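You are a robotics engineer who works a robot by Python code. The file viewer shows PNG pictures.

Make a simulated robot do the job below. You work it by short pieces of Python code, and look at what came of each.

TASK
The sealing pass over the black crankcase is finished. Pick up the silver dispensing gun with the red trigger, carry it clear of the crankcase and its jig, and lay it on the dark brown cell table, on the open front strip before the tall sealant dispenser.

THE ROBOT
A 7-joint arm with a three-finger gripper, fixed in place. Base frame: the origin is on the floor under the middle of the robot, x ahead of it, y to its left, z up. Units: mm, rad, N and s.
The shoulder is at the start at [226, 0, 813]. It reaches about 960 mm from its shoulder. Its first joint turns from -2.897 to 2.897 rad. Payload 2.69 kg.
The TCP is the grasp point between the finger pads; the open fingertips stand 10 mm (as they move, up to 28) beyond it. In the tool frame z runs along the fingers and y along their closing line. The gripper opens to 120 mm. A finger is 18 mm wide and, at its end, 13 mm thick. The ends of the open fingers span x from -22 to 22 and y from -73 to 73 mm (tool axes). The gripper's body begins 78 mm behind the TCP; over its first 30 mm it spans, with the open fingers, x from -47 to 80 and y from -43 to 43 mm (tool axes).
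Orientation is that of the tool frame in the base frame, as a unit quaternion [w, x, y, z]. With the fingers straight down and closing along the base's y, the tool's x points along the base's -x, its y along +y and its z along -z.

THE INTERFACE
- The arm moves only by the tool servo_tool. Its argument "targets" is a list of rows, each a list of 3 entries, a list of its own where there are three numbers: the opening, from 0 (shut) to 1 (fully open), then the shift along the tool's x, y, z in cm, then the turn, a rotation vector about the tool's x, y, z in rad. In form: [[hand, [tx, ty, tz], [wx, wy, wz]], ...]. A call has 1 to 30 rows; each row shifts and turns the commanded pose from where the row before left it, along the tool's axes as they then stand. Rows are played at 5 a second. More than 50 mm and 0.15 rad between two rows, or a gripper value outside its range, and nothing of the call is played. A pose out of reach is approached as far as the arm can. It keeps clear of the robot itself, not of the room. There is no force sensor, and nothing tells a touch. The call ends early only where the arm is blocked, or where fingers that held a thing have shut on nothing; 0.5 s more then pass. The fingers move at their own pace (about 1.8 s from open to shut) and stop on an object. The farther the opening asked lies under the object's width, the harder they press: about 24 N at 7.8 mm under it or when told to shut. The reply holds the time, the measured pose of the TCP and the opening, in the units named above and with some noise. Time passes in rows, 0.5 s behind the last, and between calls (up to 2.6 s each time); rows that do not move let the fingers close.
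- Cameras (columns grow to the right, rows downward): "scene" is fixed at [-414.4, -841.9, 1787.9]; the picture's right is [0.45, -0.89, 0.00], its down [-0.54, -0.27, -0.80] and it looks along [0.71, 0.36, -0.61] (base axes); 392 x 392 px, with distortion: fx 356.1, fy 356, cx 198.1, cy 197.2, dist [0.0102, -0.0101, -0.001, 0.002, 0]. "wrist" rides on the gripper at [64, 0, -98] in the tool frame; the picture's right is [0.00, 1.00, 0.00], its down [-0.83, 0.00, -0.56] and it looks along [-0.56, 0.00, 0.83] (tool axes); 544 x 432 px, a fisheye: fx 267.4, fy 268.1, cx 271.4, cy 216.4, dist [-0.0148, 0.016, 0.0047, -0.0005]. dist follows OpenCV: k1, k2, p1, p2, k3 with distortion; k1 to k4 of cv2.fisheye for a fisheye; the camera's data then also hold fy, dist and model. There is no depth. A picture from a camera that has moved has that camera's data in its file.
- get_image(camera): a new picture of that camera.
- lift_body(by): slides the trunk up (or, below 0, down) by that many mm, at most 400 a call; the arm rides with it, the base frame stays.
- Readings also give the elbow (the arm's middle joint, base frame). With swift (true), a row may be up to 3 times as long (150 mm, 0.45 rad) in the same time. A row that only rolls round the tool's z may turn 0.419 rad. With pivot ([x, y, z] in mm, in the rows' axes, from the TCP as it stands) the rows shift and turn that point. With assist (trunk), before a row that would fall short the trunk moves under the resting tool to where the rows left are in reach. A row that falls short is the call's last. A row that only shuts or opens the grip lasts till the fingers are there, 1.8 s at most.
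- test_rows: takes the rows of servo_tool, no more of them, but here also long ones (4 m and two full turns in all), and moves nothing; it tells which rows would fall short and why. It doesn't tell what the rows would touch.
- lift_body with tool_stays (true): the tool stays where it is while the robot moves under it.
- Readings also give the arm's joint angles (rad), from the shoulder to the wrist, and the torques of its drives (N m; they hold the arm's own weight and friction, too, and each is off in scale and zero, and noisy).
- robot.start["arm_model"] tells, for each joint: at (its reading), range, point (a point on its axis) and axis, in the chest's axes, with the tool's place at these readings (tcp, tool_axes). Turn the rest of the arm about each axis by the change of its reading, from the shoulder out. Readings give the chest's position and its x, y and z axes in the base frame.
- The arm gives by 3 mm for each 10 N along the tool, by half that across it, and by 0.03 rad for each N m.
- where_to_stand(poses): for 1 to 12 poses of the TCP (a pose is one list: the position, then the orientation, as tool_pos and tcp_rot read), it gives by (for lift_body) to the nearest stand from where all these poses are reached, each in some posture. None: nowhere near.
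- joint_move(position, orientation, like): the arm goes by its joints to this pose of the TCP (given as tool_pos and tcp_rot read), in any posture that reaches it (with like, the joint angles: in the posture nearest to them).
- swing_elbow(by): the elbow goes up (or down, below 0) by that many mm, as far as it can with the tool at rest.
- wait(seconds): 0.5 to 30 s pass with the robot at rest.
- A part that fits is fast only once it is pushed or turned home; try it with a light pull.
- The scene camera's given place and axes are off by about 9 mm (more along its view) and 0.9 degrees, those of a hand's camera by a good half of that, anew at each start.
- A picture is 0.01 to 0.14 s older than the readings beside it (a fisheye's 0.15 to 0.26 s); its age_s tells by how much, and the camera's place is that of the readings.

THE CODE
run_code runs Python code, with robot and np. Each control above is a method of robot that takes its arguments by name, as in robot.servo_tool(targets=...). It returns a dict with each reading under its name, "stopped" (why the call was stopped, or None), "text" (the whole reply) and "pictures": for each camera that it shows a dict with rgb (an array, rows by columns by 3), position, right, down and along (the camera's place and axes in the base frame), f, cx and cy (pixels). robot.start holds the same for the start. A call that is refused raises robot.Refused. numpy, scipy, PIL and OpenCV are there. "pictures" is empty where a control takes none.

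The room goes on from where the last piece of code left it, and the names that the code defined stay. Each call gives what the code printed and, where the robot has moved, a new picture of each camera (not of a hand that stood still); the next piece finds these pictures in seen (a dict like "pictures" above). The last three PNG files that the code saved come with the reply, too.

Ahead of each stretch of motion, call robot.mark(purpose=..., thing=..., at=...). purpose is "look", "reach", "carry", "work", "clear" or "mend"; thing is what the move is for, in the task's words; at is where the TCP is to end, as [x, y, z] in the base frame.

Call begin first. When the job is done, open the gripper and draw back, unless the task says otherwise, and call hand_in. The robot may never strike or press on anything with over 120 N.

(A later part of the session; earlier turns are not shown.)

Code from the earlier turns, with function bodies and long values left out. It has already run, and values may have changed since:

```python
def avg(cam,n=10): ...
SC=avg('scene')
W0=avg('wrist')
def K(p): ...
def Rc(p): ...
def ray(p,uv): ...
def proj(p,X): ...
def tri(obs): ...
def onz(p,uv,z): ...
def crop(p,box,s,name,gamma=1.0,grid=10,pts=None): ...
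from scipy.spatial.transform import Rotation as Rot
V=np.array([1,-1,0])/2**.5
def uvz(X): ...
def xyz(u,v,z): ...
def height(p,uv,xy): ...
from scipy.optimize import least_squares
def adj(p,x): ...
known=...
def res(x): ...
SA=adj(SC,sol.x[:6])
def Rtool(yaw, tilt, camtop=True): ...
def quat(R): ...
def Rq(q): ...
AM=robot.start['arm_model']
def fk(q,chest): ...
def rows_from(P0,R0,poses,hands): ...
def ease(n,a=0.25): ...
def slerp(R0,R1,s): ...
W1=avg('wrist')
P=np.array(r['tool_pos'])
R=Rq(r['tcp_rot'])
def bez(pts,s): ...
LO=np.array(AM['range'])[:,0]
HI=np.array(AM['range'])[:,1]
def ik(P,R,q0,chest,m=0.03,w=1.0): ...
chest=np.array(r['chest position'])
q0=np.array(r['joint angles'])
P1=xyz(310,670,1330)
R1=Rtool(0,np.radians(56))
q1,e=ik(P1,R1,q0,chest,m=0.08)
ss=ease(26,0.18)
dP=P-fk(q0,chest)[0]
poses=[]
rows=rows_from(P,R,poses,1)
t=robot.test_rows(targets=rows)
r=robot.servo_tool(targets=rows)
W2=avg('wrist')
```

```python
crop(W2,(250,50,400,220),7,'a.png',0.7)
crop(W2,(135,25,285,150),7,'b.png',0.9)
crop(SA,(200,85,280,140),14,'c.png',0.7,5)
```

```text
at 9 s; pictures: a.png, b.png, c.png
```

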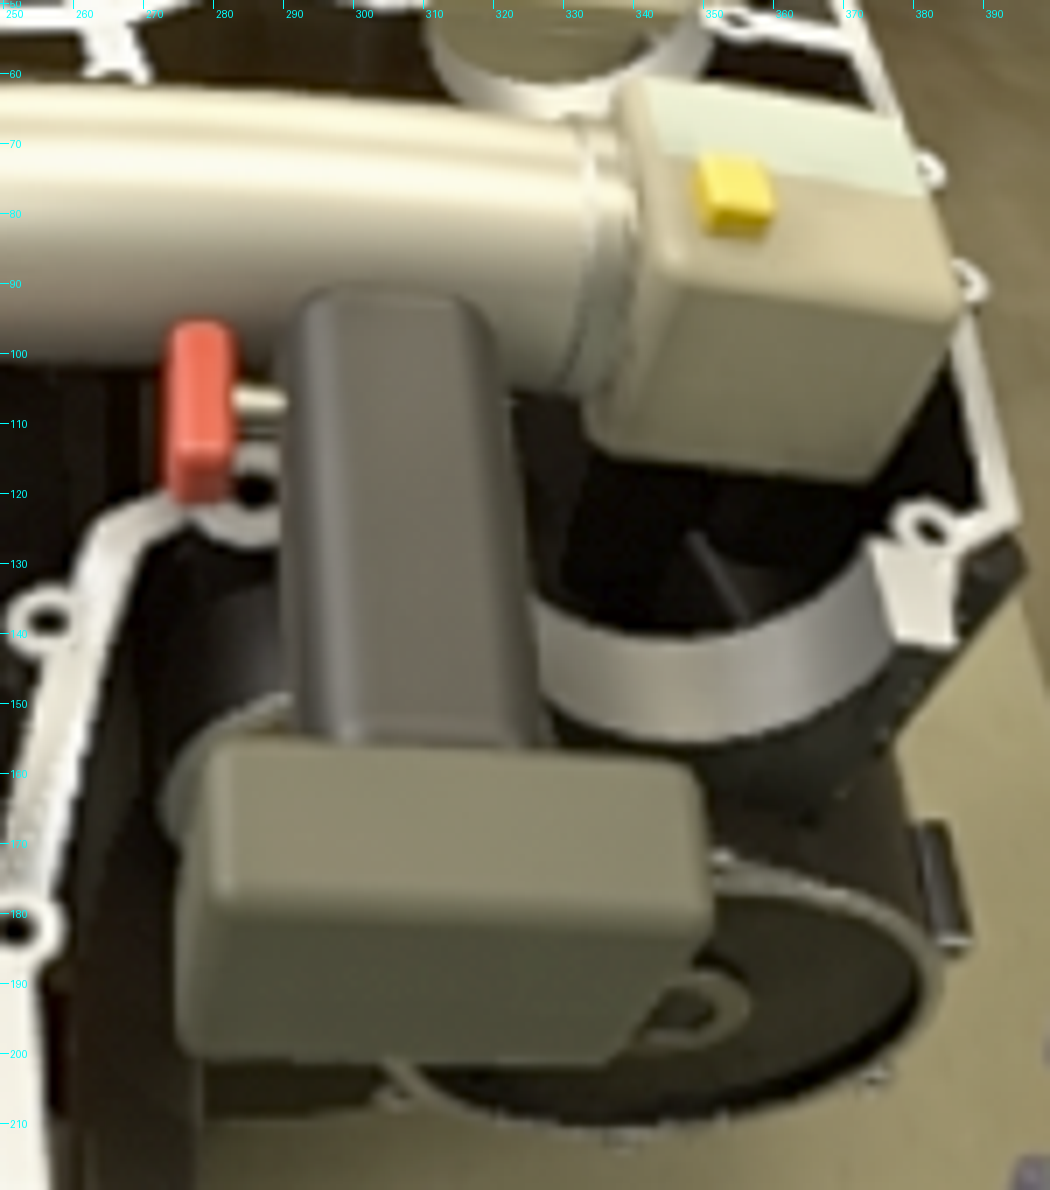

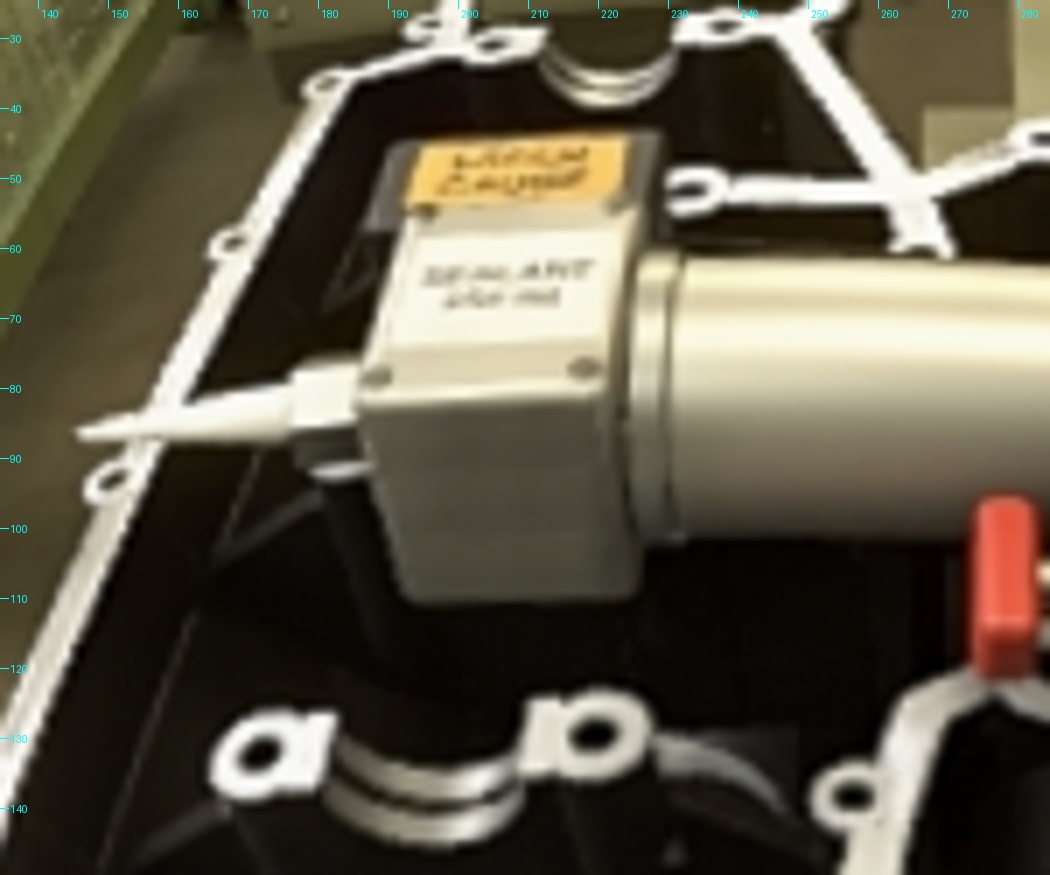

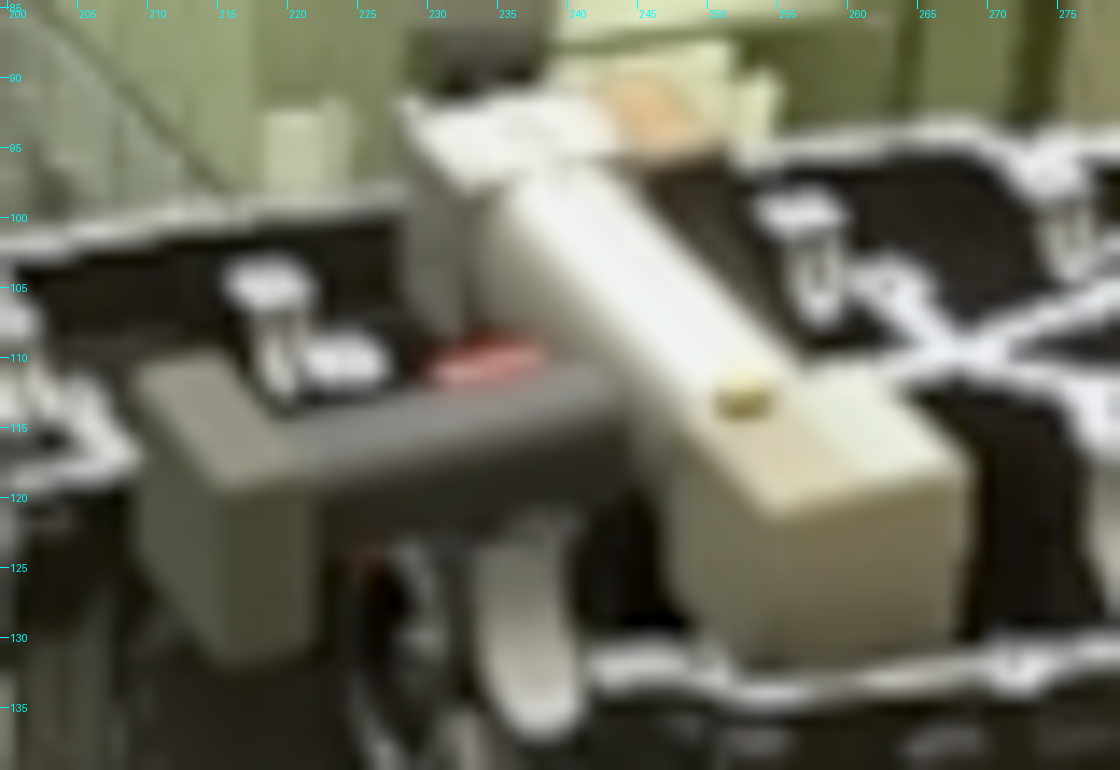

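```python
cams={'S':SC,'W0':W0,'W1':W1,'W2':W2}
obs={
'redbtn':{'S':(164,241.5),'W0':(89.5,75),'W1':(146,65.5),'W2':(295.5,355)},
'grnbtn':{'S':(161.3,234.5),'W0':(111,92),'W1':(162,78),'W2':(277,355.5)},
'post':{'S':(169.5,188.5),'W0':(161,245),'W1':(193,184),'W2':(193.5,312.5)},
'tcorner':{'W0':(361,331),'W1':(344.5,266.5),'W2':(62,320)},
'seam':{'S':(178,250.5),'W1':(87,44),'W2':(347.5,345)},
'jb1':{'S':(224,257),'W1':(34,81)},
'jb3':{'S':(189,192),'W1':(161,192)},
'clampL':{'S':(175,158.5),'W0':(13,328),'W1':(103,207.5),'W2':(214,313)},
'clampR':{'S':(181,171),'W1':(55,167),'W2':(275,315)},
'yellow':{'S':(252.6,112),'W2':(354.5,76)},
'rear_near_top':{'S':(254.8,121.5),'W2':(386.5,93.5)},
'rear_far_top':{'S':(269,117.5),'W2':(376,66)},
'butt_r_top':{'S':(215,119.5),'W2':(351,181.5)},
'butt_l_top':{'S':(208.8,111),'W2':(279.5,178)},
'butt_l_top_in':{'S':(215.3,109.5),'W2':(279,155.5)},
'butt_r_bot':{'S':(215,132.3),'W2':(337.5,202)},
'butt_l_bot':{'S':(209,123.5),'W2':(275,200.5)},
'head_near_r':{'S':(232.5,98),'W2':(221,81)},
'head_near_l':{'S':(228,92),'W2':(185.5,82)},
'label':{'S':(246,93),'W2':(208,49.5)},
'trig_end':{'S':(230.5,111),'W2':(278,114.5)},
'hole1':{'S':(218.7,105),'W2':(171.5,132.5)},
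'hole2':{'S':(224,110.5),'W2':(219,129.5)},
'cc_nr':{'S':(310,127),'W2':(364,38.5)},
'screw':{'S':(224,214.5),'W2':(397.5,267)},
'dispbase':{'S':(325,180),'W2':(426,151)},
}
def bundle(obs,cams):
    names=list(obs)
    def cs(x): return {k:adj(c,x[:6] if k=='S' else x[6:12]) for k,c in cams.items()}
    def res(x):
        C=cs(x);r=[]
        for X,uv in known: r+=list((proj(C['S'],X)-uv)/1.0)
        for i,n in enumerate(names):
            X=x[12+3*i:15+3*i]
            for k,uv in obs[n].items(): r+=list((proj(C[k],X)-uv)/(0.6 if k=='S' else 0.8))
        r+=list(x[:3]/0.01)+list(x[3:6]/7)+list(x[6:9]/0.006)+list(x[9:12]/3.5)
        return np.array(r)
    x0=np.r_[np.zeros(12),np.concatenate([tri([(cams[k],uv) for k,uv in obs[n].items()])[0] for n in names])]
    s=least_squares(res,x0,x_scale='jac',loss='soft_l1');C=cs(s.x)
    print(s.x[:12].round(4),s.cost)
    out={}
    for i,n in enumerate(names):
        X=s.x[12+3*i:15+3*i];out[n]=X;print(n,uvz(X),[float(np.linalg.norm(proj(C[k],X)-uv).round(1)) for k,uv in obs[n].items()])
    return s.x[:12],C,out
cal,C,PT=bundle(obs,cams)
```

```text
[ 1.3000e-03  1.2400e-02  8.6000e-03 -3.1088e+00  2.4649e+00  3.1201e+00
  1.3000e-03 -2.8000e-03 -3.7000e-03  1.0477e+00 -3.6770e-01  4.7570e-01] 72.23626284103798
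redbtn [242.6 525.9 671.2] [0.1, 0.3, 0.1, 0.4]
grnbtn [293.9 525.4 668.5] [0.3, 0.2, 0.2, 0.5]
post [515.4 637.2 750. ] [1.5, 0.6, 1.2, 1.4]
tcorner [975.8 552.6 740.3] [0.2, 0.2, 0.8]
seam [108.2 552.5 736.1] [0.3, 0.8, 0.9]
jb1 [  7.5 714.3 744.2] [0.0, 0.0]
jb3 [469.2 717.8 743.1] [0.4, 0.3]
clampL [405.9 634.8 984.1] [0.4, 0.2, 1.1, 0.4]
clampR [302.9 633.9 984.2] [0.4, 0.5, 0.7]
yellow [ 211.8  886.2 1244.1] [0.1, 0.1]
rear_near_top [ 167.4  876.4 1229.7] [0.7, 0.4]
rear_far_top [ 168.7  931.3 1233.6] [0.2, 0.1]
butt_r_top [ 235.   748.6 1225. ] [0.1, 0.0]
butt_l_top [ 302.9  748.4 1229.2] [0.2, 0.1]
butt_l_top_in [ 303.2  772.7 1230.4] [0.8, 0.3]
butt_r_bot [ 236.3  751.6 1173. ] [0.3, 0.2]
butt_l_bot [ 306.3  751.5 1176. ] [0.3, 0.1]
head_near_r [ 369.3  874.7 1240.1] [0.2, 0.1]
head_near_l [ 409.9  869.8 1247.4] [0.7, 0.3]
label [ 396.5  946.2 1242.2] [0.3, 0.2]
trig_end [ 303.4  839.4 1217. ] [0.1, 0.1]
hole1 [ 439.8  844.7 1186. ] [0.1, 0.1]
hole2 [ 375.4  842.7 1188.5] [0.0, 0.0]
cc_nr [ 136.4 1092.6 1187.6] [0.5, 0.5]
screw [ 47.6 721.8 929.5] [0.0, 0.0]
dispbase [ -45.6 1059.7 1066.9] [1.1, 47.0]
at 9 s; pictures: none, as the robot has not moved
```

```python
obs.pop('dispbase')
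cal,C,PT=bundle(obs,cams)
Pn=np.array(r['tool_pos']);Rn=Rq(r['tcp_rot']);chest=np.array(r['chest position']);qn=np.array(r['joint angles'])
def ontooly(p,uv,y,Pn,Rn):
    o,d=ray(p,uv);o=Rn.T@(o-Pn);d=Rn.T@d;return (o+d*(y-o[1])/d[1]).round(1)
print('single',[ontooly(C['W2'],uv,-60,Pn,Rn) for uv in [(145,191),(153,222),(110,290),(90,257)]])
print('double',[ontooly(C['W2'],uv,60,Pn,Rn) for uv in [(409,168),(400,200),(454,267),(472,230),(396,216),(388,243),(424,312),(444,283)]])
for n,uv,z in [('gripL1',(291,96),1216),('gripR1',(320,98),1214),('gripL2',(292,153),1212),('gripR2',(327,153),1210),('trigL',(273.3,114),1216),('trigR',(282.5,114),1216),('boss',(286,120),1187),('wall1',(265,127),1187),('wall2',(257,160),1187),('wall3',(252,182),1187),('saddle_far',(374,127),1187),('saddle_near',(377.5,141),1187),('nozzle',(146,86.5),1222)]:
    print(n,uvz(onz(C['W2'],uv,z)))
for n,uv in dict(dispbase_fl=(426,151),dispbase_nl=(434,174),ctrl_nl=(463,201),ctrl_nr=(506,202),post=(535,305),fence=(500,195)).items(): print(n,uvz(onz(C['W2'],uv,742)))
for n,uv in dict(stain=(232,306),ring=(328,288),ringfront=(316.5,286)).items(): print(n,uvz(onz(C['S'],uv,738)),proj(C['W2'],onz(C['S'],uv,738)))
for t in (15,20,25,30,35):
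  for pp in [(271,805,1215),(271,795,1250)]:
    q,e=ik(xyz(*pp),Rtool(0,np.radians(t)),qn,chest); print(pp,t,q.round(2),round(e,1))
crop(W2,(400,30,544,330),4,'a.png',0.8,20)
```

```text
[ 6.0000e-04  1.2400e-02  6.9000e-03 -3.1767e+00  1.1914e+00  3.3075e+00
  1.0000e-03 -3.3000e-03 -2.9000e-03  1.2868e+00 -2.5660e-01  7.6510e-01] 12.942473853446915
redbtn [242.9 525.9 671. ] [0.1, 0.2, 0.1, 0.4]
grnbtn [294.2 525.4 668.3] [0.3, 0.2, 0.1, 0.6]
post [515.5 637.2 750. ] [1.5, 0.6, 1.3, 1.4]
tcorner [975.5 552.9 740.8] [0.2, 0.2, 0.7]
seam [108.5 552.3 736. ] [0.5, 0.8, 0.9]
jb1 [  7.8 714.2 744.2] [0.1, 0.1]
jb3 [469.3 717.7 743.2] [0.4, 0.4]
clampL [406.  634.7 984.1] [0.3, 0.1, 1.0, 0.4]
clampR [303.  633.7 984.2] [0.4, 0.5, 0.7]
yellow [ 211.9  885.2 1244.5] [0.0, 0.0]
rear_near_top [ 167.7  875.4 1230. ] [0.5, 0.3]
rear_far_top [ 168.9  930.2 1233.9] [0.3, 0.2]
butt_r_top [ 235.2  748.  1225.5] [0.1, 0.0]
butt_l_top [ 302.8  747.8 1229.8] [0.2, 0.1]
butt_l_top_in [ 303.1  771.9 1231. ] [0.8, 0.3]
butt_r_bot [ 236.4  751.1 1173.5] [0.3, 0.2]
butt_l_bot [ 306.2  750.9 1176.6] [0.2, 0.1]
head_near_r [ 368.8  873.4 1240.7] [0.2, 0.1]
head_near_l [ 409.1  868.4 1248.2] [0.7, 0.3]
label [ 395.8  944.6 1242.8] [0.2, 0.1]
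trig_end [ 303.2  838.4 1217.6] [0.1, 0.1]
hole1 [ 439.   843.5 1186.9] [0.0, 0.0]
hole2 [ 375.   841.7 1189.3] [0.0, 0.0]
cc_nr [ 136.6 1091.4 1188. ] [0.2, 0.2]
screw [ 48.  721.6 929.8] [0.1, 0.1]
single [array([  9.6, -60. ,   7.9]), array([ -8.3, -60. ,   7.7]), array([ -5.4, -60. , -41.3]), array([ 12.3, -60. , -42.5])]
double [array([25.1, 60. ,  1.4]), array([ 8.6, 60. ,  2.2]), array([ 11.9,  60. , -46. ]), array([ 26.7,  60. , -45.9]), array([ 0. , 60. ,  1.8]), array([-16.3,  60. ,   1.5]), array([-13.9,  60. , -44.3]), array([  3.9,  60. , -45.5])]
gripL1 [ 287.2  872.4 1216. ]
gripR1 [ 251.4  873.1 1214. ]
gripL2 [ 289.   788.5 1212. ]
gripR2 [ 251.5  791.2 1210. ]
trigL [ 308.5  840.8 1216. ]
trigR [ 298.1  840.9 1216. ]
boss [ 292.4  858.5 1187. ]
wall1 [ 318.6  846.3 1187. ]
wall2 [ 326.7  796.5 1187. ]
wall3 [ 331.1  767.8 1187. ]
saddle_far [ 176.4  854.9 1187. ]
saddle_near [ 176.7  831.2 1187. ]
nozzle [ 481.3  902.9 1222. ]
dispbase_fl [-257.4 1173.4  742. ]
dispbase_nl [-261.3 1074.6  742. ]
ctrl_nl [-365.5  972.6  742. ]
ctrl_nr [-621.1  977.1  742. ]
post [-668.6  561.2  742. ]
fence [-595.  1006.6  742. ]
stain [-209.   656.4  738. ] [444.63101358 296.41663028]
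ring [-249.  1017.2  738. ] [434.77822497 188.76313442]
ringfront [-227.9  982.9  738. ] [432.27894386 197.56400295]
(271, 805, 1215) 15 [ 0.78  2.1  -1.1   0.33  1.21 -1.98 -2.81] 0.1
(271, 795, 1250) 15 [ 0.84  2.13 -1.13  0.43  1.31 -1.98 -2.76] 16.7
(271, 805, 1215) 20 [ 0.94  2.02 -0.99  0.68  1.2  -1.98 -2.65] 0.0
(271, 795, 1250) 20 [ 0.86  2.12 -1.06  0.49  1.23 -1.98 -2.73] 0.0
(271, 805, 1215) 25 [ 1.02  1.97 -0.94  0.87  1.19 -1.95 -2.57] 0.0
(271, 795, 1250) 25 [ 0.97  2.04 -0.94  0.75  1.17 -1.97 -2.62] 0.0
(271, 805, 1215) 30 [ 1.08  1.93 -0.94  1.02  1.18 -1.9  -2.5 ] 0.0
(271, 795, 1250) 30 [ 1.05  2.01 -0.93  0.92  1.18 -1.93 -2.54] 0.0
(271, 805, 1215) 35 [ 1.14  1.91 -0.94  1.15  1.16 -1.85 -2.45] 0.0
(271, 795, 1250) 35 [ 1.11  1.98 -0.92  1.07  1.17 -1.88 -2.48] 0.0
at 9 s; pictures: a.png
```

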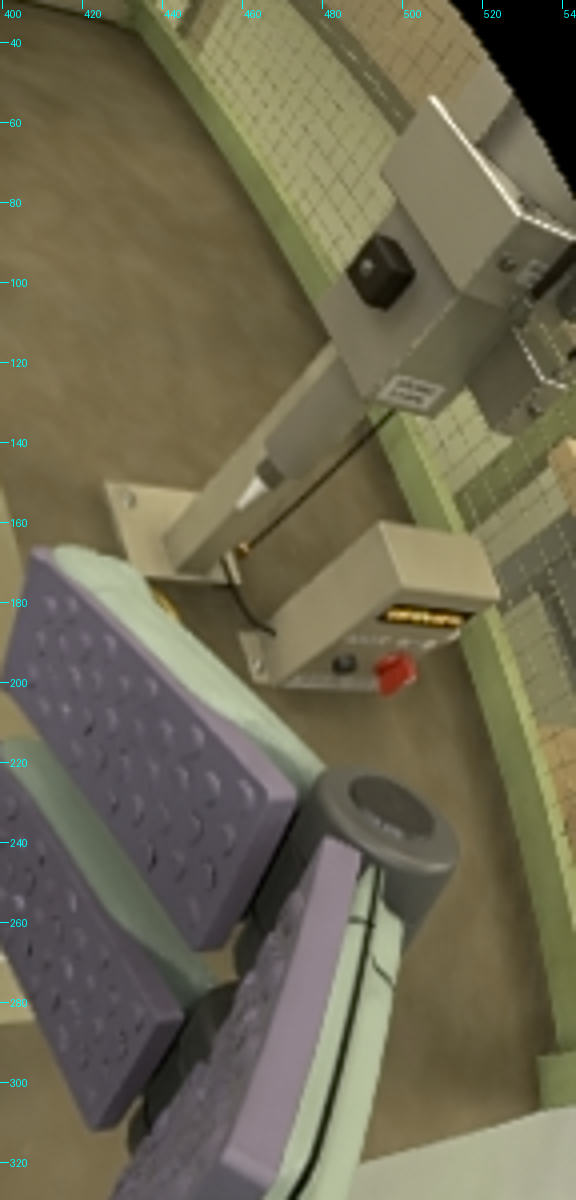

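```python
def Rg(tilt,roll,yaw=0):
    # roll>0: the +U side is higher
    return Rot.from_rotvec(V*np.radians(roll)).as_matrix()@Rtool(np.radians(yaw),np.radians(tilt))
print(uvz(100*Rg(35,3)[:,1]))
Pc,Rcmd=P1.copy(),R1.copy()
P2=xyz(267,773,1282);R2=Rg(35,3)
print(ik(P2,R2,qn,chest))
ss=ease(12,0.3)
poses=[(bez([Pc,xyz(280,735,1320),P2],s),slerp(Rcmd,R2,s)) for s in ss]
rows=rows_from(Pc,Rcmd,poses,[1-(1-0.53)*s for s in ss])
print(robot.test_rows(targets=rows)['text'])
ss2=ease(8,0.3)
poses2=[(P2+(xyz(270,806,1212)-P2)*s,slerp(R2,Rg(29,3),s)) for s in ss2]
print(robot.test_rows(targets=rows+rows_from(P2,R2,poses2,0.53))['text'])
```

```text
[-99.9  -0.   -5.2]
(array([ 1.12292897,  2.01692166, -0.8576424 ,  1.05385327,  1.20977855,
       -1.91450134, -2.46273525]), np.float64(0.0064362385521201625))
every row is in reach
every row is in reach
at 9 s; pictures: scene, wrist
```

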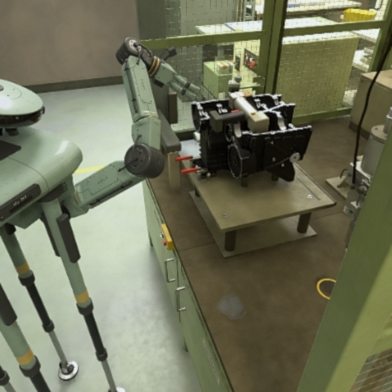

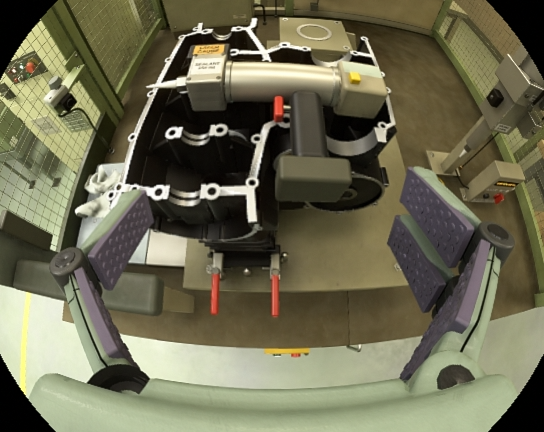

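```python
robot.mark(purpose='reach',thing='silver dispensing gun',at=[float(v) for v in P2])
r=robot.servo_tool(targets=rows);print(r['text']);Pc,Rcmd=P2.copy(),R2.copy()
print(uvz(r['tool_pos']))
W3=avg('wrist'); S3=avg('scene',6)
crop(W3,(0,0,544,432),2,'w3.png',0.7,50)
```

```text
time: 11.6
tool_pos: [735.2, -357.9, 1280.8]
tcp_rot: [0.093, 0.877, -0.372, 0.289]
finger_gap: 65.0
joint angles: [1.127, 2.016, -0.859, 1.061, 1.213, -1.911, -2.459]
joint torques: [1.02, 18.4, 5.87, 0.87, -0.55, 0.88, 0.15]
elbow: [385.0, -271.2, 1210.4]
joints allow a turn about the tool's z of: [5.411, -0.524]
trunk travel left (down, up): [-610.0, 3.0]
chest position: [125.5, 0.5, 1034.0]
chest axes: [[1.0, 0.0, 0.0], [0.0, 1.0, -0.0001], [0.0, 0.0001, 1.0]]
[ 266.8  772.9 1280.8]
at 12 s; pictures: scene, wrist, w3.png
```

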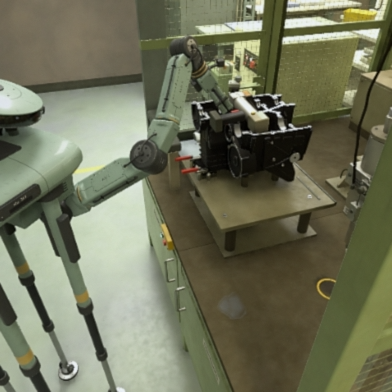

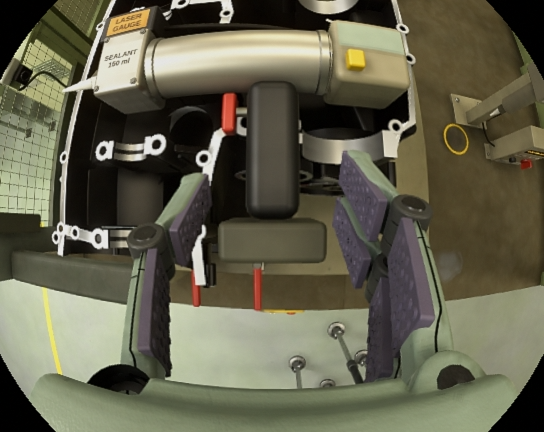

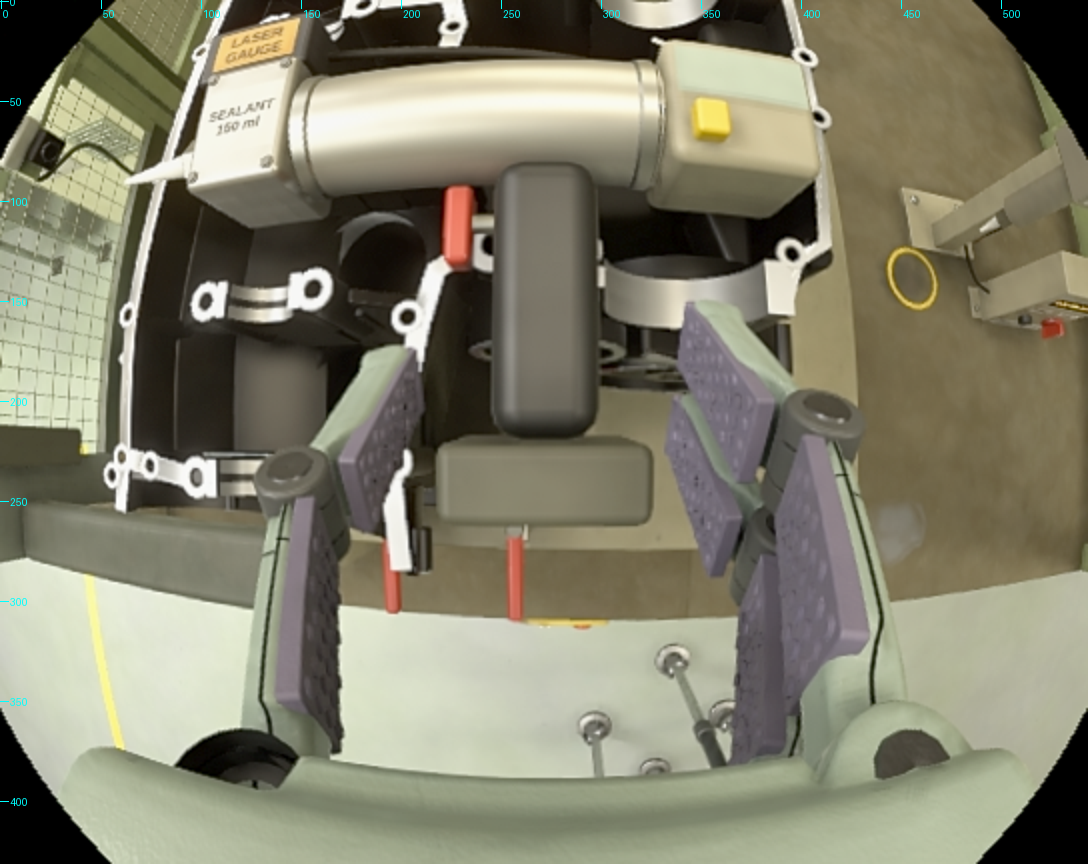

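```python
crop(W3,(180,70,360,280),5,'a.png',0.55)
crop(W3,(50,0,220,170),6,'b.png',0.8)
crop(W3,(300,10,450,300),4,'c.png',0.7)
```

```text
at 12 s; pictures: a.png, b.png, c.png
```

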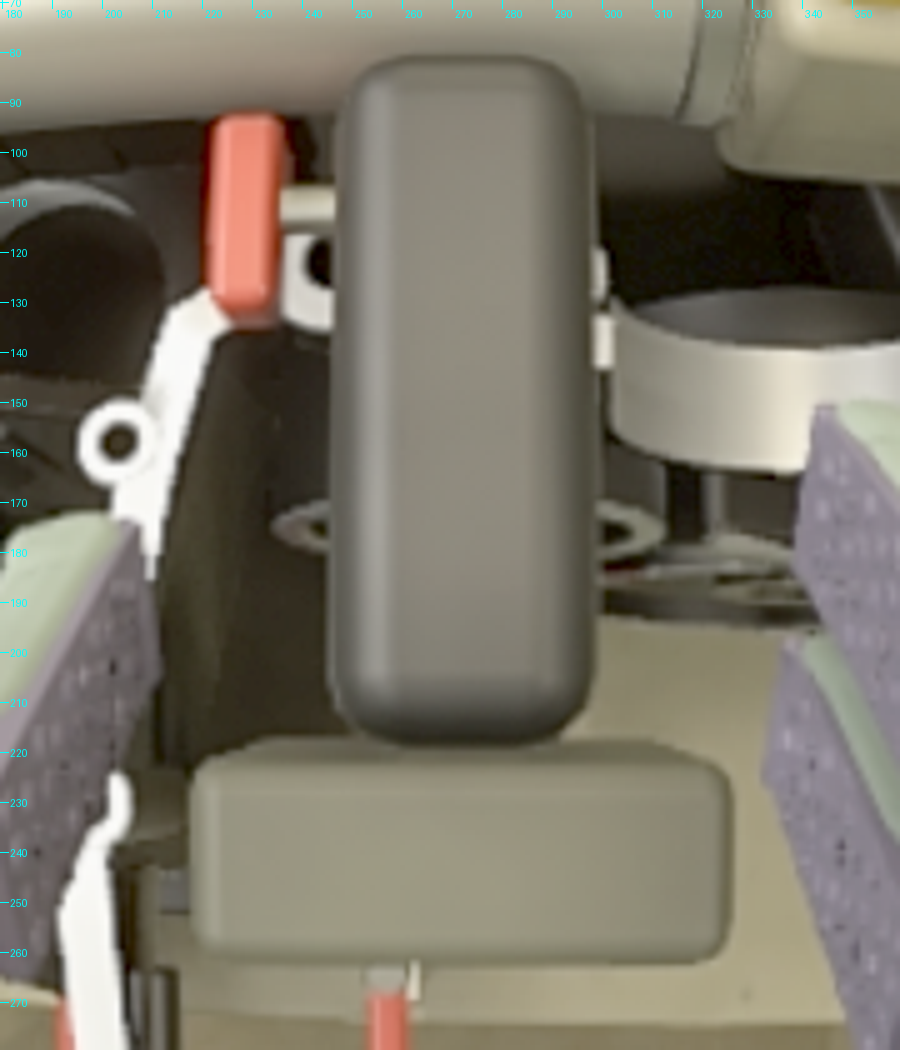

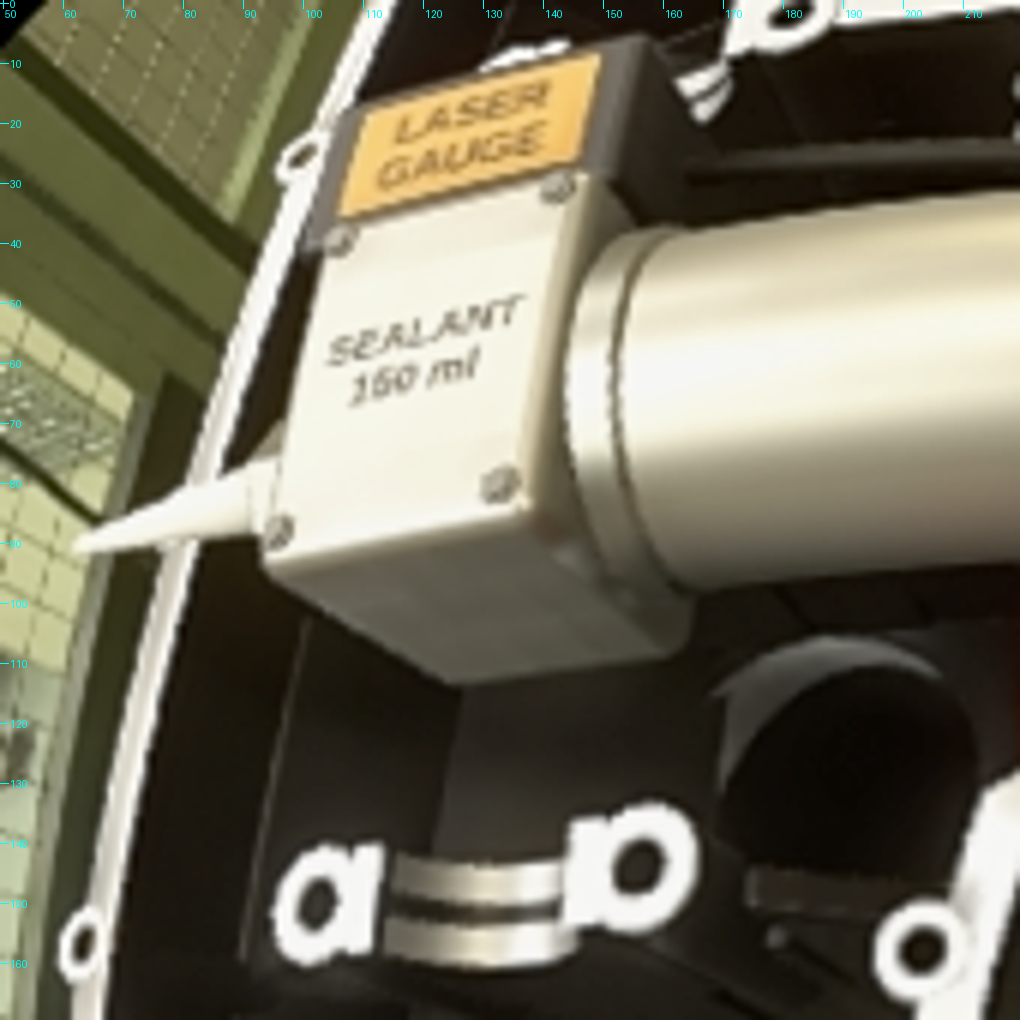

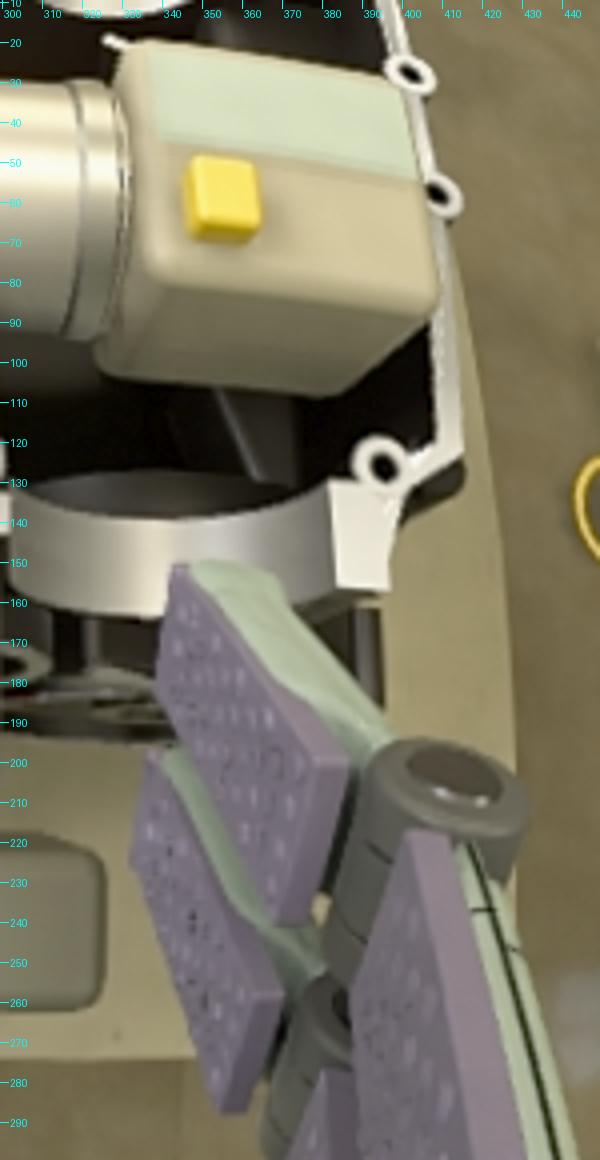

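```python
cams['W3']=W3
add={'clampL':(196,305),'clampR':(257.5,308.5),'yellow':(355,57.5),'label':(127.5,22),'trig_end':(228,130),'hole1':(102.5,150),'hole2':(155.7,144),'butt_r_top':(325.5,262),'butt_l_top':(218,261.5),'butt_l_top_in':(218,221.5),'rear_near_top':(409,86),'rear_far_top':(399,30),'head_near_r':(137.5,85),'head_near_l':(92.5,94)}
for k,v in add.items(): obs[k]['W3']=v
obs.update({
'sc_nl':{'W2':(188.3,78.3),'W3':(96,88)},'sc_nr':{'W2':(217.8,77),'W3':(132.8,80.3)},
'sc_fl':{'W2':(195.5,54.7),'W3':(106,39.5)},'sc_fr':{'W2':(222.3,53.7),'W3':(142.3,30.7)},
'head_bot_l':{'W2':(192.5,111),'W3':(125,114)},'head_bot_r':{'W2':(225.5,109.5),'W3':(164,108)},
'rear_bot_r':{'W2':(374,118.5),'W3':(383,109)},'rear_bot_l':{'W2':(333.5,114),'W3':(323.5,103.5)},
'nozzle':{'W2':(146,86.5),'W3':(62,91)},
'hole3':{'W2':(256.3,138.3),'W3':(203.3,158)},'hole4':{'W2':(382,124.5),'W3':(394.5,125.5)},
'rim_l':{'W2':(272.5,165),'W3':(233.5,175)},
'sad_f':{'W2':(373.7,127),'W3':(381.5,129.5)},'sad_n':{'W2':(377.5,141),'W3':(383.5,156)},
'stain':{'S':(232,306),'W3':(449,265)},'ring':{'S':(328,288),'W3':(456,139)},
'ctrlred':{'W2':(498,198),'W3':(526,164)},'dispnoz':{'W2':(458.5,156),'W3':(490,116)},
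'dispbase':{'W2':(426,150),'W3':(450.5,94)},
})
cal,C,PT=bundle(obs,cams)
Pn=np.array(r['tool_pos']);Rn=Rq(r['tcp_rot']);chest=np.array(r['chest position']);qn=np.array(r['joint angles'])
print('cam',uvz(C['W3']['position']))
print('single',[ontooly(C['W3'],uv,-33,Pn,Rn) for uv in [(207.5,174),(211.5,204),(187,266),(177,231)]])
print('double',[ontooly(C['W3'],uv,33,Pn,Rn) for uv in [(342,150),(338,182),(368,240),(378,199),(336,197),(332,224),(354,287),(361,258)]])
print('knuckle',ontooly(C['W3'],(413,203),44,Pn,Rn),ontooly(C['W3'],(146,232),-44,Pn,Rn))
```

```text
[ 1.0000e-04  1.4000e-02  5.0000e-03 -6.5892e+00 -1.0521e+00  7.2570e-01
  1.3000e-03  1.6000e-03 -1.6000e-03 -2.2000e-01  3.4350e-01 -2.3130e+00] 28.639192988910104
redbtn [242.6 524.7 672.6] [0.2, 0.4, 0.3, 0.8]
grnbtn [293.8 524.3 669.9] [0.4, 0.3, 0.5, 0.9]
post [515.3 636.1 751.8] [1.5, 0.5, 1.1, 1.8]
tcorner [977.8 552.2 742.3] [0.3, 0.4, 1.8]
seam [108.3 550.6 737.7] [0.7, 0.5, 0.4]
jb1 [  8.4 713.5 744.8] [0.3, 0.3]
jb3 [469.8 716.8 744. ] [0.3, 0.3]
clampL [405.4 632.8 986.3] [0.4, 0.2, 0.8, 0.7, 0.6]
clampR [302.7 632.4 986.1] [0.4, 0.4, 0.6, 0.1]
yellow [ 211.6  882.9 1247.6] [0.1, 0.3, 0.2]
rear_near_top [ 166.4  872.6 1234. ] [0.6, 1.2, 0.5]
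rear_far_top [ 166.5  925.7 1238.5] [0.6, 2.2, 0.6]
butt_r_top [ 234.   745.3 1229.5] [0.2, 1.9, 0.6]
butt_l_top [ 303.2  745.2 1233.7] [0.4, 0.1, 0.2]
butt_l_top_in [ 303.4  770.9 1232.9] [0.7, 0.4, 0.1]
butt_r_bot [ 236.4  749.4 1176.1] [0.3, 0.2]
butt_l_bot [ 306.3  749.3 1179.1] [0.2, 0.1]
head_near_r [ 368.9  871.4 1243.9] [0.3, 0.3, 0.3]
head_near_l [ 409.9  869.3 1249. ] [0.9, 0.5, 0.2]
label [ 395.4  943.1 1245.5] [0.2, 0.1, 0.1]
trig_end [ 301.9  837.2 1219.7] [0.4, 1.1, 0.6]
hole1 [ 437.6  840.  1191.4] [0.4, 0.2, 0.2]
hole2 [ 374.4  839.3 1192.4] [0.1, 0.2, 0.2]
cc_nr [ 135.7 1089.1 1191.7] [0.2, 0.2]
screw [ 46.9 719.5 933.1] [0.2, 0.2]
sc_nl [ 407.3  874.3 1249.4] [0.2, 0.1]
sc_nr [ 372.1  874.6 1247.4] [0.2, 0.1]
sc_fl [ 407.   920.5 1253.3] [0.1, 0.1]
sc_fr [ 372.7  922.1 1250. ] [0.0, 0.0]
head_bot_l [ 414.3  874.2 1192.6] [0.7, 0.5]
head_bot_r [ 369.8  873.8 1192.9] [0.2, 0.2]
rear_bot_r [ 170.3  873.4 1185.4] [0.3, 0.2]
rear_bot_l [ 226.7  874.3 1186.3] [1.1, 0.5]
nozzle [ 478.9  898.2 1226.8] [0.0, 0.0]
hole3 [ 327.8  823.6 1193. ] [0.4, 0.3]
hole4 [ 165.8  853.6 1195.9] [0.3, 0.2]
rim_l [ 310.   816.7 1146.8] [0.9, 0.6]
sad_f [ 177.8  849.7 1193.7] [0.5, 0.3]
sad_n [ 178.1  826.  1194.2] [0.4, 0.3]
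stain [-211.5  653.6  743.8] [0.3, 0.4]
ring [-251.9 1016.1  745.3] [0.5, 0.9]
ctrlred [-476.7  946.3  829.5] [0.6, 0.5]
dispnoz [-225.  1018.6  936.2] [0.5, 0.4]
dispbase [-236.4 1150.1  778.3] [0.0, 0.0]
cam [ 260.5  770.  1401.5]
single [array([ 10.4, -33. ,  23.9]), array([ -8.3, -33. ,  24.8]), array([ -5.2, -33. , -27.5]), array([ 12.8, -33. , -28.5])]
double [array([27.2, 33. , 15.7]), array([10.5, 33. , 15.5]), array([ 13.1,  33. , -33.1]), array([ 28.9,  33. , -32.8]), array([ 2.2, 33. , 15.2]), array([-14.3,  33. ,  14.8]), array([-10.6,  33. , -33.2]), array([  3.5,  33. , -31.6])]
knuckle [ 29.7  44.  -36. ] [ 14.1 -44.  -31.2]
at 12 s; pictures: none, as the robot has not moved
```

```python
print([uvz(onz(C['W3'],uv,1213)) for uv in [(246.5,110),(298.3,110),(245.3,195),(299.3,195)]],uvz(onz(C['W3'],(216,155),1193)),uvz(onz(C['W3'],(302,140),1193)))
P3=xyz(270.5,809.5,1217.5);R3=Rg(29,3)
ss=ease(10,0.3)
poses=[(bez([Pc,xyz(269,793,1250),P3],s),slerp(Rcmd,R3,min(1,s*1.3))) for s in ss]
rows=rows_from(Pc,Rcmd,poses,0.44)
t=robot.test_rows(targets=rows)['text'];print(t)
if t.startswith('every'):
    robot.mark(purpose='reach',thing='silver dispensing gun',at=[float(v) for v in P3])
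    r=robot.servo_tool(targets=rows);print(r['text']);Pc,Rcmd=P3.copy(),R3.copy()
    print(uvz(r['tool_pos']))
    W4=avg('wrist'); r4=r
    crop(W4,(0,0,544,432),2,'w4.png',0.6,50)
```

```text
[array([ 289.3,  855.7, 1213. ]), array([ 250. ,  855.2, 1213. ]), array([ 288.6,  790.1, 1213. ]), array([ 250.1,  790.2, 1213. ])] [ 316.7  825.5 1193. ] [ 246.4  837.3 1193. ]
every row is in reach
time: 14.0
tool_pos: [763.5, -381.2, 1218.9]
tcp_rot: [0.073, 0.892, -0.376, 0.239]
finger_gap: 52.7
joint angles: [1.077, 1.948, -0.932, 0.965, 1.218, -1.881, -2.508]
joint torques: [0.74, 20.4, 6.22, 2.21, -0.39, 0.68, 0.12]
elbow: [408.2, -275.4, 1184.2]
joints allow a turn about the tool's z of: [5.585, -0.524]
trunk travel left (down, up): [-610.0, 3.0]
chest position: [126.1, 0.9, 1034.1]
chest axes: [[1.0, 0.0, -0.0001], [0.0, 1.0, 0.0], [0.0001, 0.0, 1.0]]
[ 270.3  809.4 1218.9]
at 14 s; pictures: scene, wrist, w4.png
```

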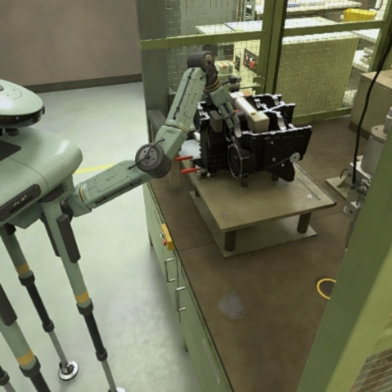

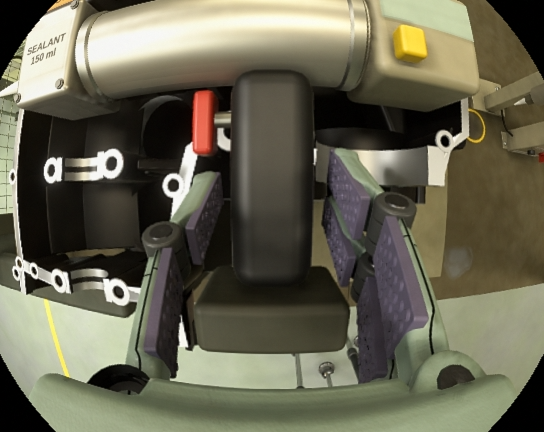

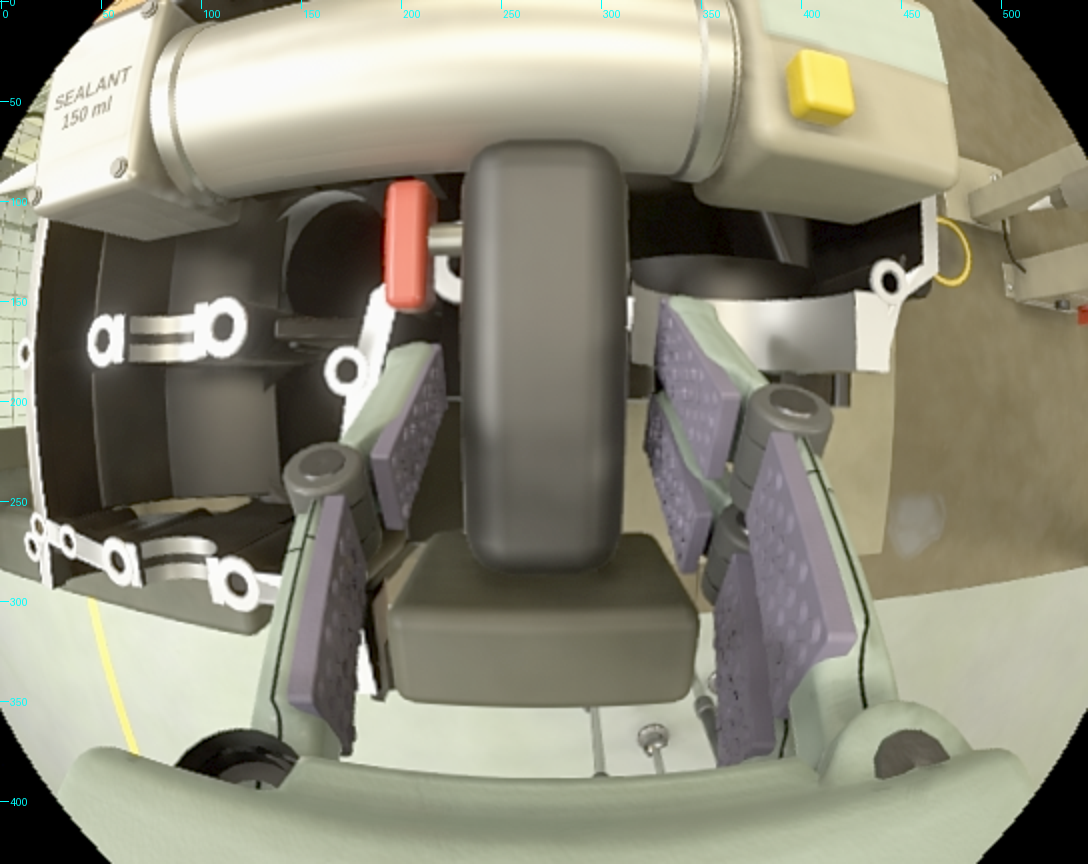

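```python
C['W4']=adj(W4,cal[6:12])
Pn=np.array(r['tool_pos']);Rn=Rq(r['tcp_rot'])
def T(X): return (Rn.T@(np.array(X)-Pn)).round(1)
for n,o in dict(pin={'W2':(286.5,106.7),'W3':(241,110.5),'W4':(222,118)},trig={'W2':(278,114.5),'W3':(228,130),'W4':(203,151)},
  yellow={'W2':(354.5,76),'W3':(355,57.5),'W4':(412,41)},sc_nr={'W2':(217.8,77),'W3':(132.8,80.3),'W4':(60,83.5)},sc_fr={'W2':(222.3,53.7),'W3':(142.3,30.7),'W4':(74.5,4)},
  butt_in_l={'W2':(279,155.5),'W3':(218,221.5),'W4':(194,307)},butt_out_l={'W2':(279.5,178),'W3':(218,261.5),'W4':(197,350)},hole2={'W2':(219,129.5),'W3':(155.7,144),'W4':(112.5,163.5)},hole3={'W2':(256.3,138.3),'W3':(203.3,158),'W4':(173,185)}).items():
    X,e=tri([(C[k],uv) for k,uv in o.items()]);print(n,uvz(X),T(X),[float(np.linalg.norm(a).round(1)) for a in e])
print('single',[ontooly(C['W4'],uv,-27,Pn,Rn) for uv in [(219,173),(222,202),(200,263),(193,229)]])
```

```text
pin [ 293.   853.3 1217.1] [ 37.  -22.5  23.7] [0.1, 0.4, 0.5]
trig [ 302.1  837.8 1218.5] [ 23.9 -31.7  15.4] [1.1, 0.5, 1.9]
yellow [ 212.4  881.3 1248.7] [78.7 56.4  6.1] [0.2, 1.0, 2.1]
sc_nr [ 372.   874.2 1246.9] [  67.8 -102.9   11.2] [0.8, 0.7, 2.6]
sc_fr [ 372.6  921.4 1249.8] [ 110.6 -103.6   31.4] [0.4, 0.7, 1.9]
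butt_in_l [ 302.9  770.1 1233.9] [-28.  -33.2 -30.7] [0.5, 1.4, 2.3]
butt_out_l [ 303.3  745.6 1232.9] [-50.  -33.7 -41.6] [0.3, 0.8, 0.9]
hole2 [ 373.9  838.9 1192.1] [  10.5 -102.1   42.2] [0.8, 0.6, 2.3]
hole3 [ 327.7  823.2 1193.3] [ -1.6 -56.   31.5] [0.5, 0.2, 1.0]
single [array([  6.2, -27. ,  28.4]), array([-11.9, -27. ,  29. ]), array([ -6.9, -27. , -25.7]), array([  9.4, -27. , -25.6])]
at 14 s; pictures: none, as the robot has not moved
```

```python
robot.mark(purpose='reach',thing='silver dispensing gun',at=[float(v) for v in P3])
r=robot.servo_tool(targets=[[0,[0,0,0],[0,0,0]]]);print(r['text'])
W5=avg('wrist');r5=r
crop(W5,(0,0,544,432),2,'w5.png',0.6,50)
```

```text
time: 14.7
tool_pos: [763.7, -381.0, 1219.0]
tcp_rot: [0.072, 0.893, -0.375, 0.24]
finger_gap: 38.0
joint angles: [1.077, 1.946, -0.932, 0.967, 1.218, -1.881, -2.508]
joint torques: [1.19, 21.03, 5.94, 0.92, -0.53, 0.49, 0.16]
elbow: [408.2, -275.4, 1184.2]
joints allow a turn about the tool's z of: [5.585, -0.524]
trunk travel left (down, up): [-610.0, 3.0]
chest position: [126.0, 1.0, 1034.1]
chest axes: [[1.0, 0.0, 0.0], [0.0, 1.0, -0.0001], [0.0, 0.0001, 1.0]]
at 15 s; pictures: scene, wrist, w5.png
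```

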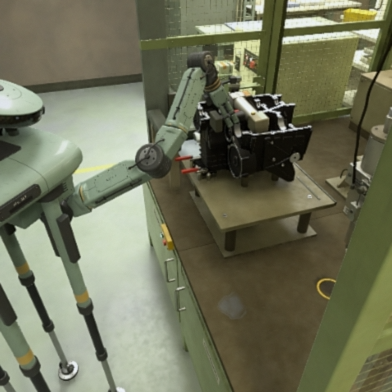

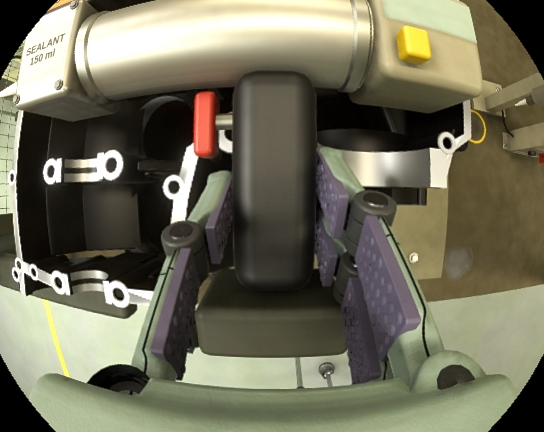

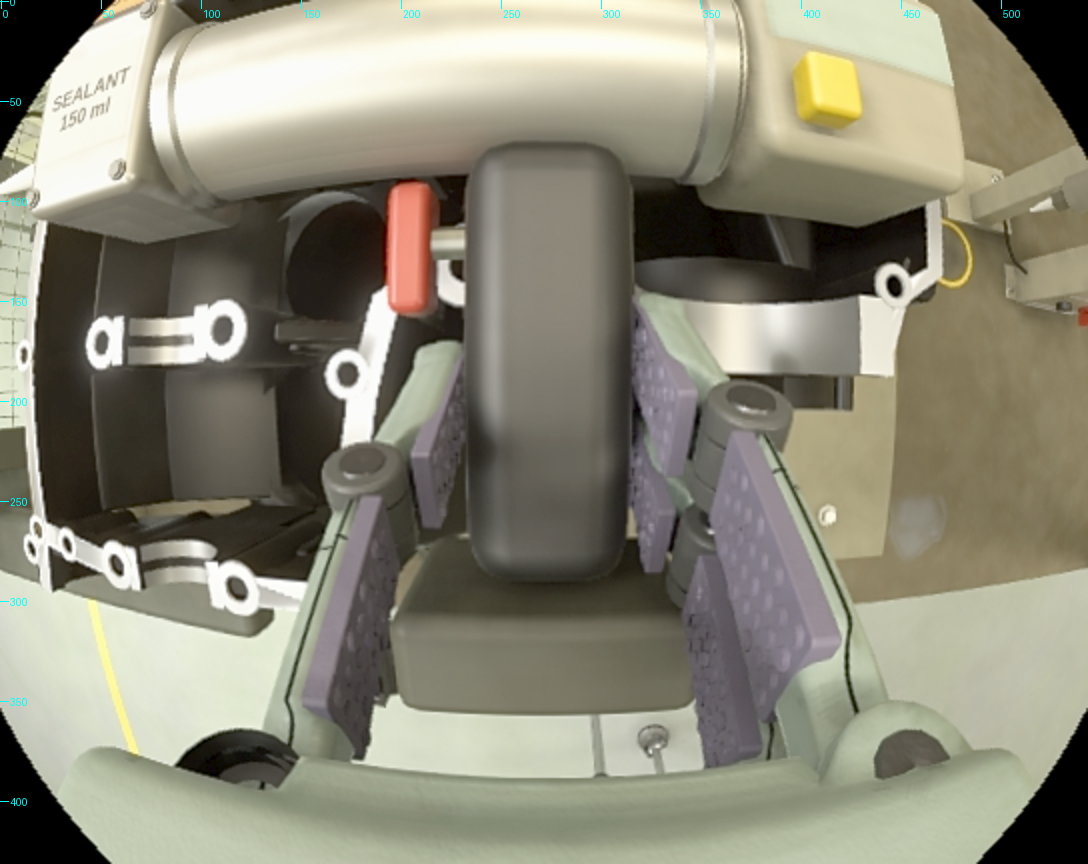

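```python
P4=xyz(270,797,1282);R4=Rg(34,3)
print(ik(P4,R4,np.array(r['joint angles']),chest))
ss=ease(11,0.35)
poses=[(bez([Pc,xyz(270.5,809.5,1255),P4],s),slerp(Rcmd,R4,s)) for s in ss]
rows=rows_from(Pc,Rcmd,poses,0)
t=robot.test_rows(targets=rows)['text'];print(t)
if t.startswith('every'):
    robot.mark(purpose='carry',thing='silver dispensing gun',at=[float(v) for v in P4])
    r=robot.servo_tool(targets=rows);print(r['text']);Pc,Rcmd=P4.copy(),R4.copy()
    print(uvz(r['tool_pos']))
    W6=avg('wrist'); r6=r; S6=avg('scene',6)
    crop(W6,(0,0,544,432),2,'w6.png',0.6,50)
    crop(S6,(160,20,320,160),6,'s6.png',0.7)
```

```text
(array([ 1.05704609,  2.0522816 , -0.91370216,  0.89166675,  1.20153499,
       -1.86913167, -2.54160391]), np.float64(0.0013359830348850328))
every row is in reach
time: 18.1
tool_pos: [752.9, -372.2, 1283.5]
tcp_rot: [0.088, 0.882, -0.371, 0.277]
finger_gap: 38.0
joint angles: [1.051, 2.053, -0.895, 0.887, 1.189, -1.887, -2.55]
joint torques: [0.96, 26.88, 8.45, 2.99, -1.44, 3.19, 0.27]
elbow: [404.3, -255.6, 1218.8]
joints allow a turn about the tool's z of: [5.585, -0.349]
trunk travel left (down, up): [-610.0, 3.0]
chest position: [127.4, -0.2, 1033.5]
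chest axes: [[1.0, 0.0, -0.001], [0.0, 1.0, 0.0005], [0.001, -0.0005, 1.0]]
[ 269.2  795.6 1283.5]
at 18 s; pictures: scene, wrist, w6.png, s6.png
```

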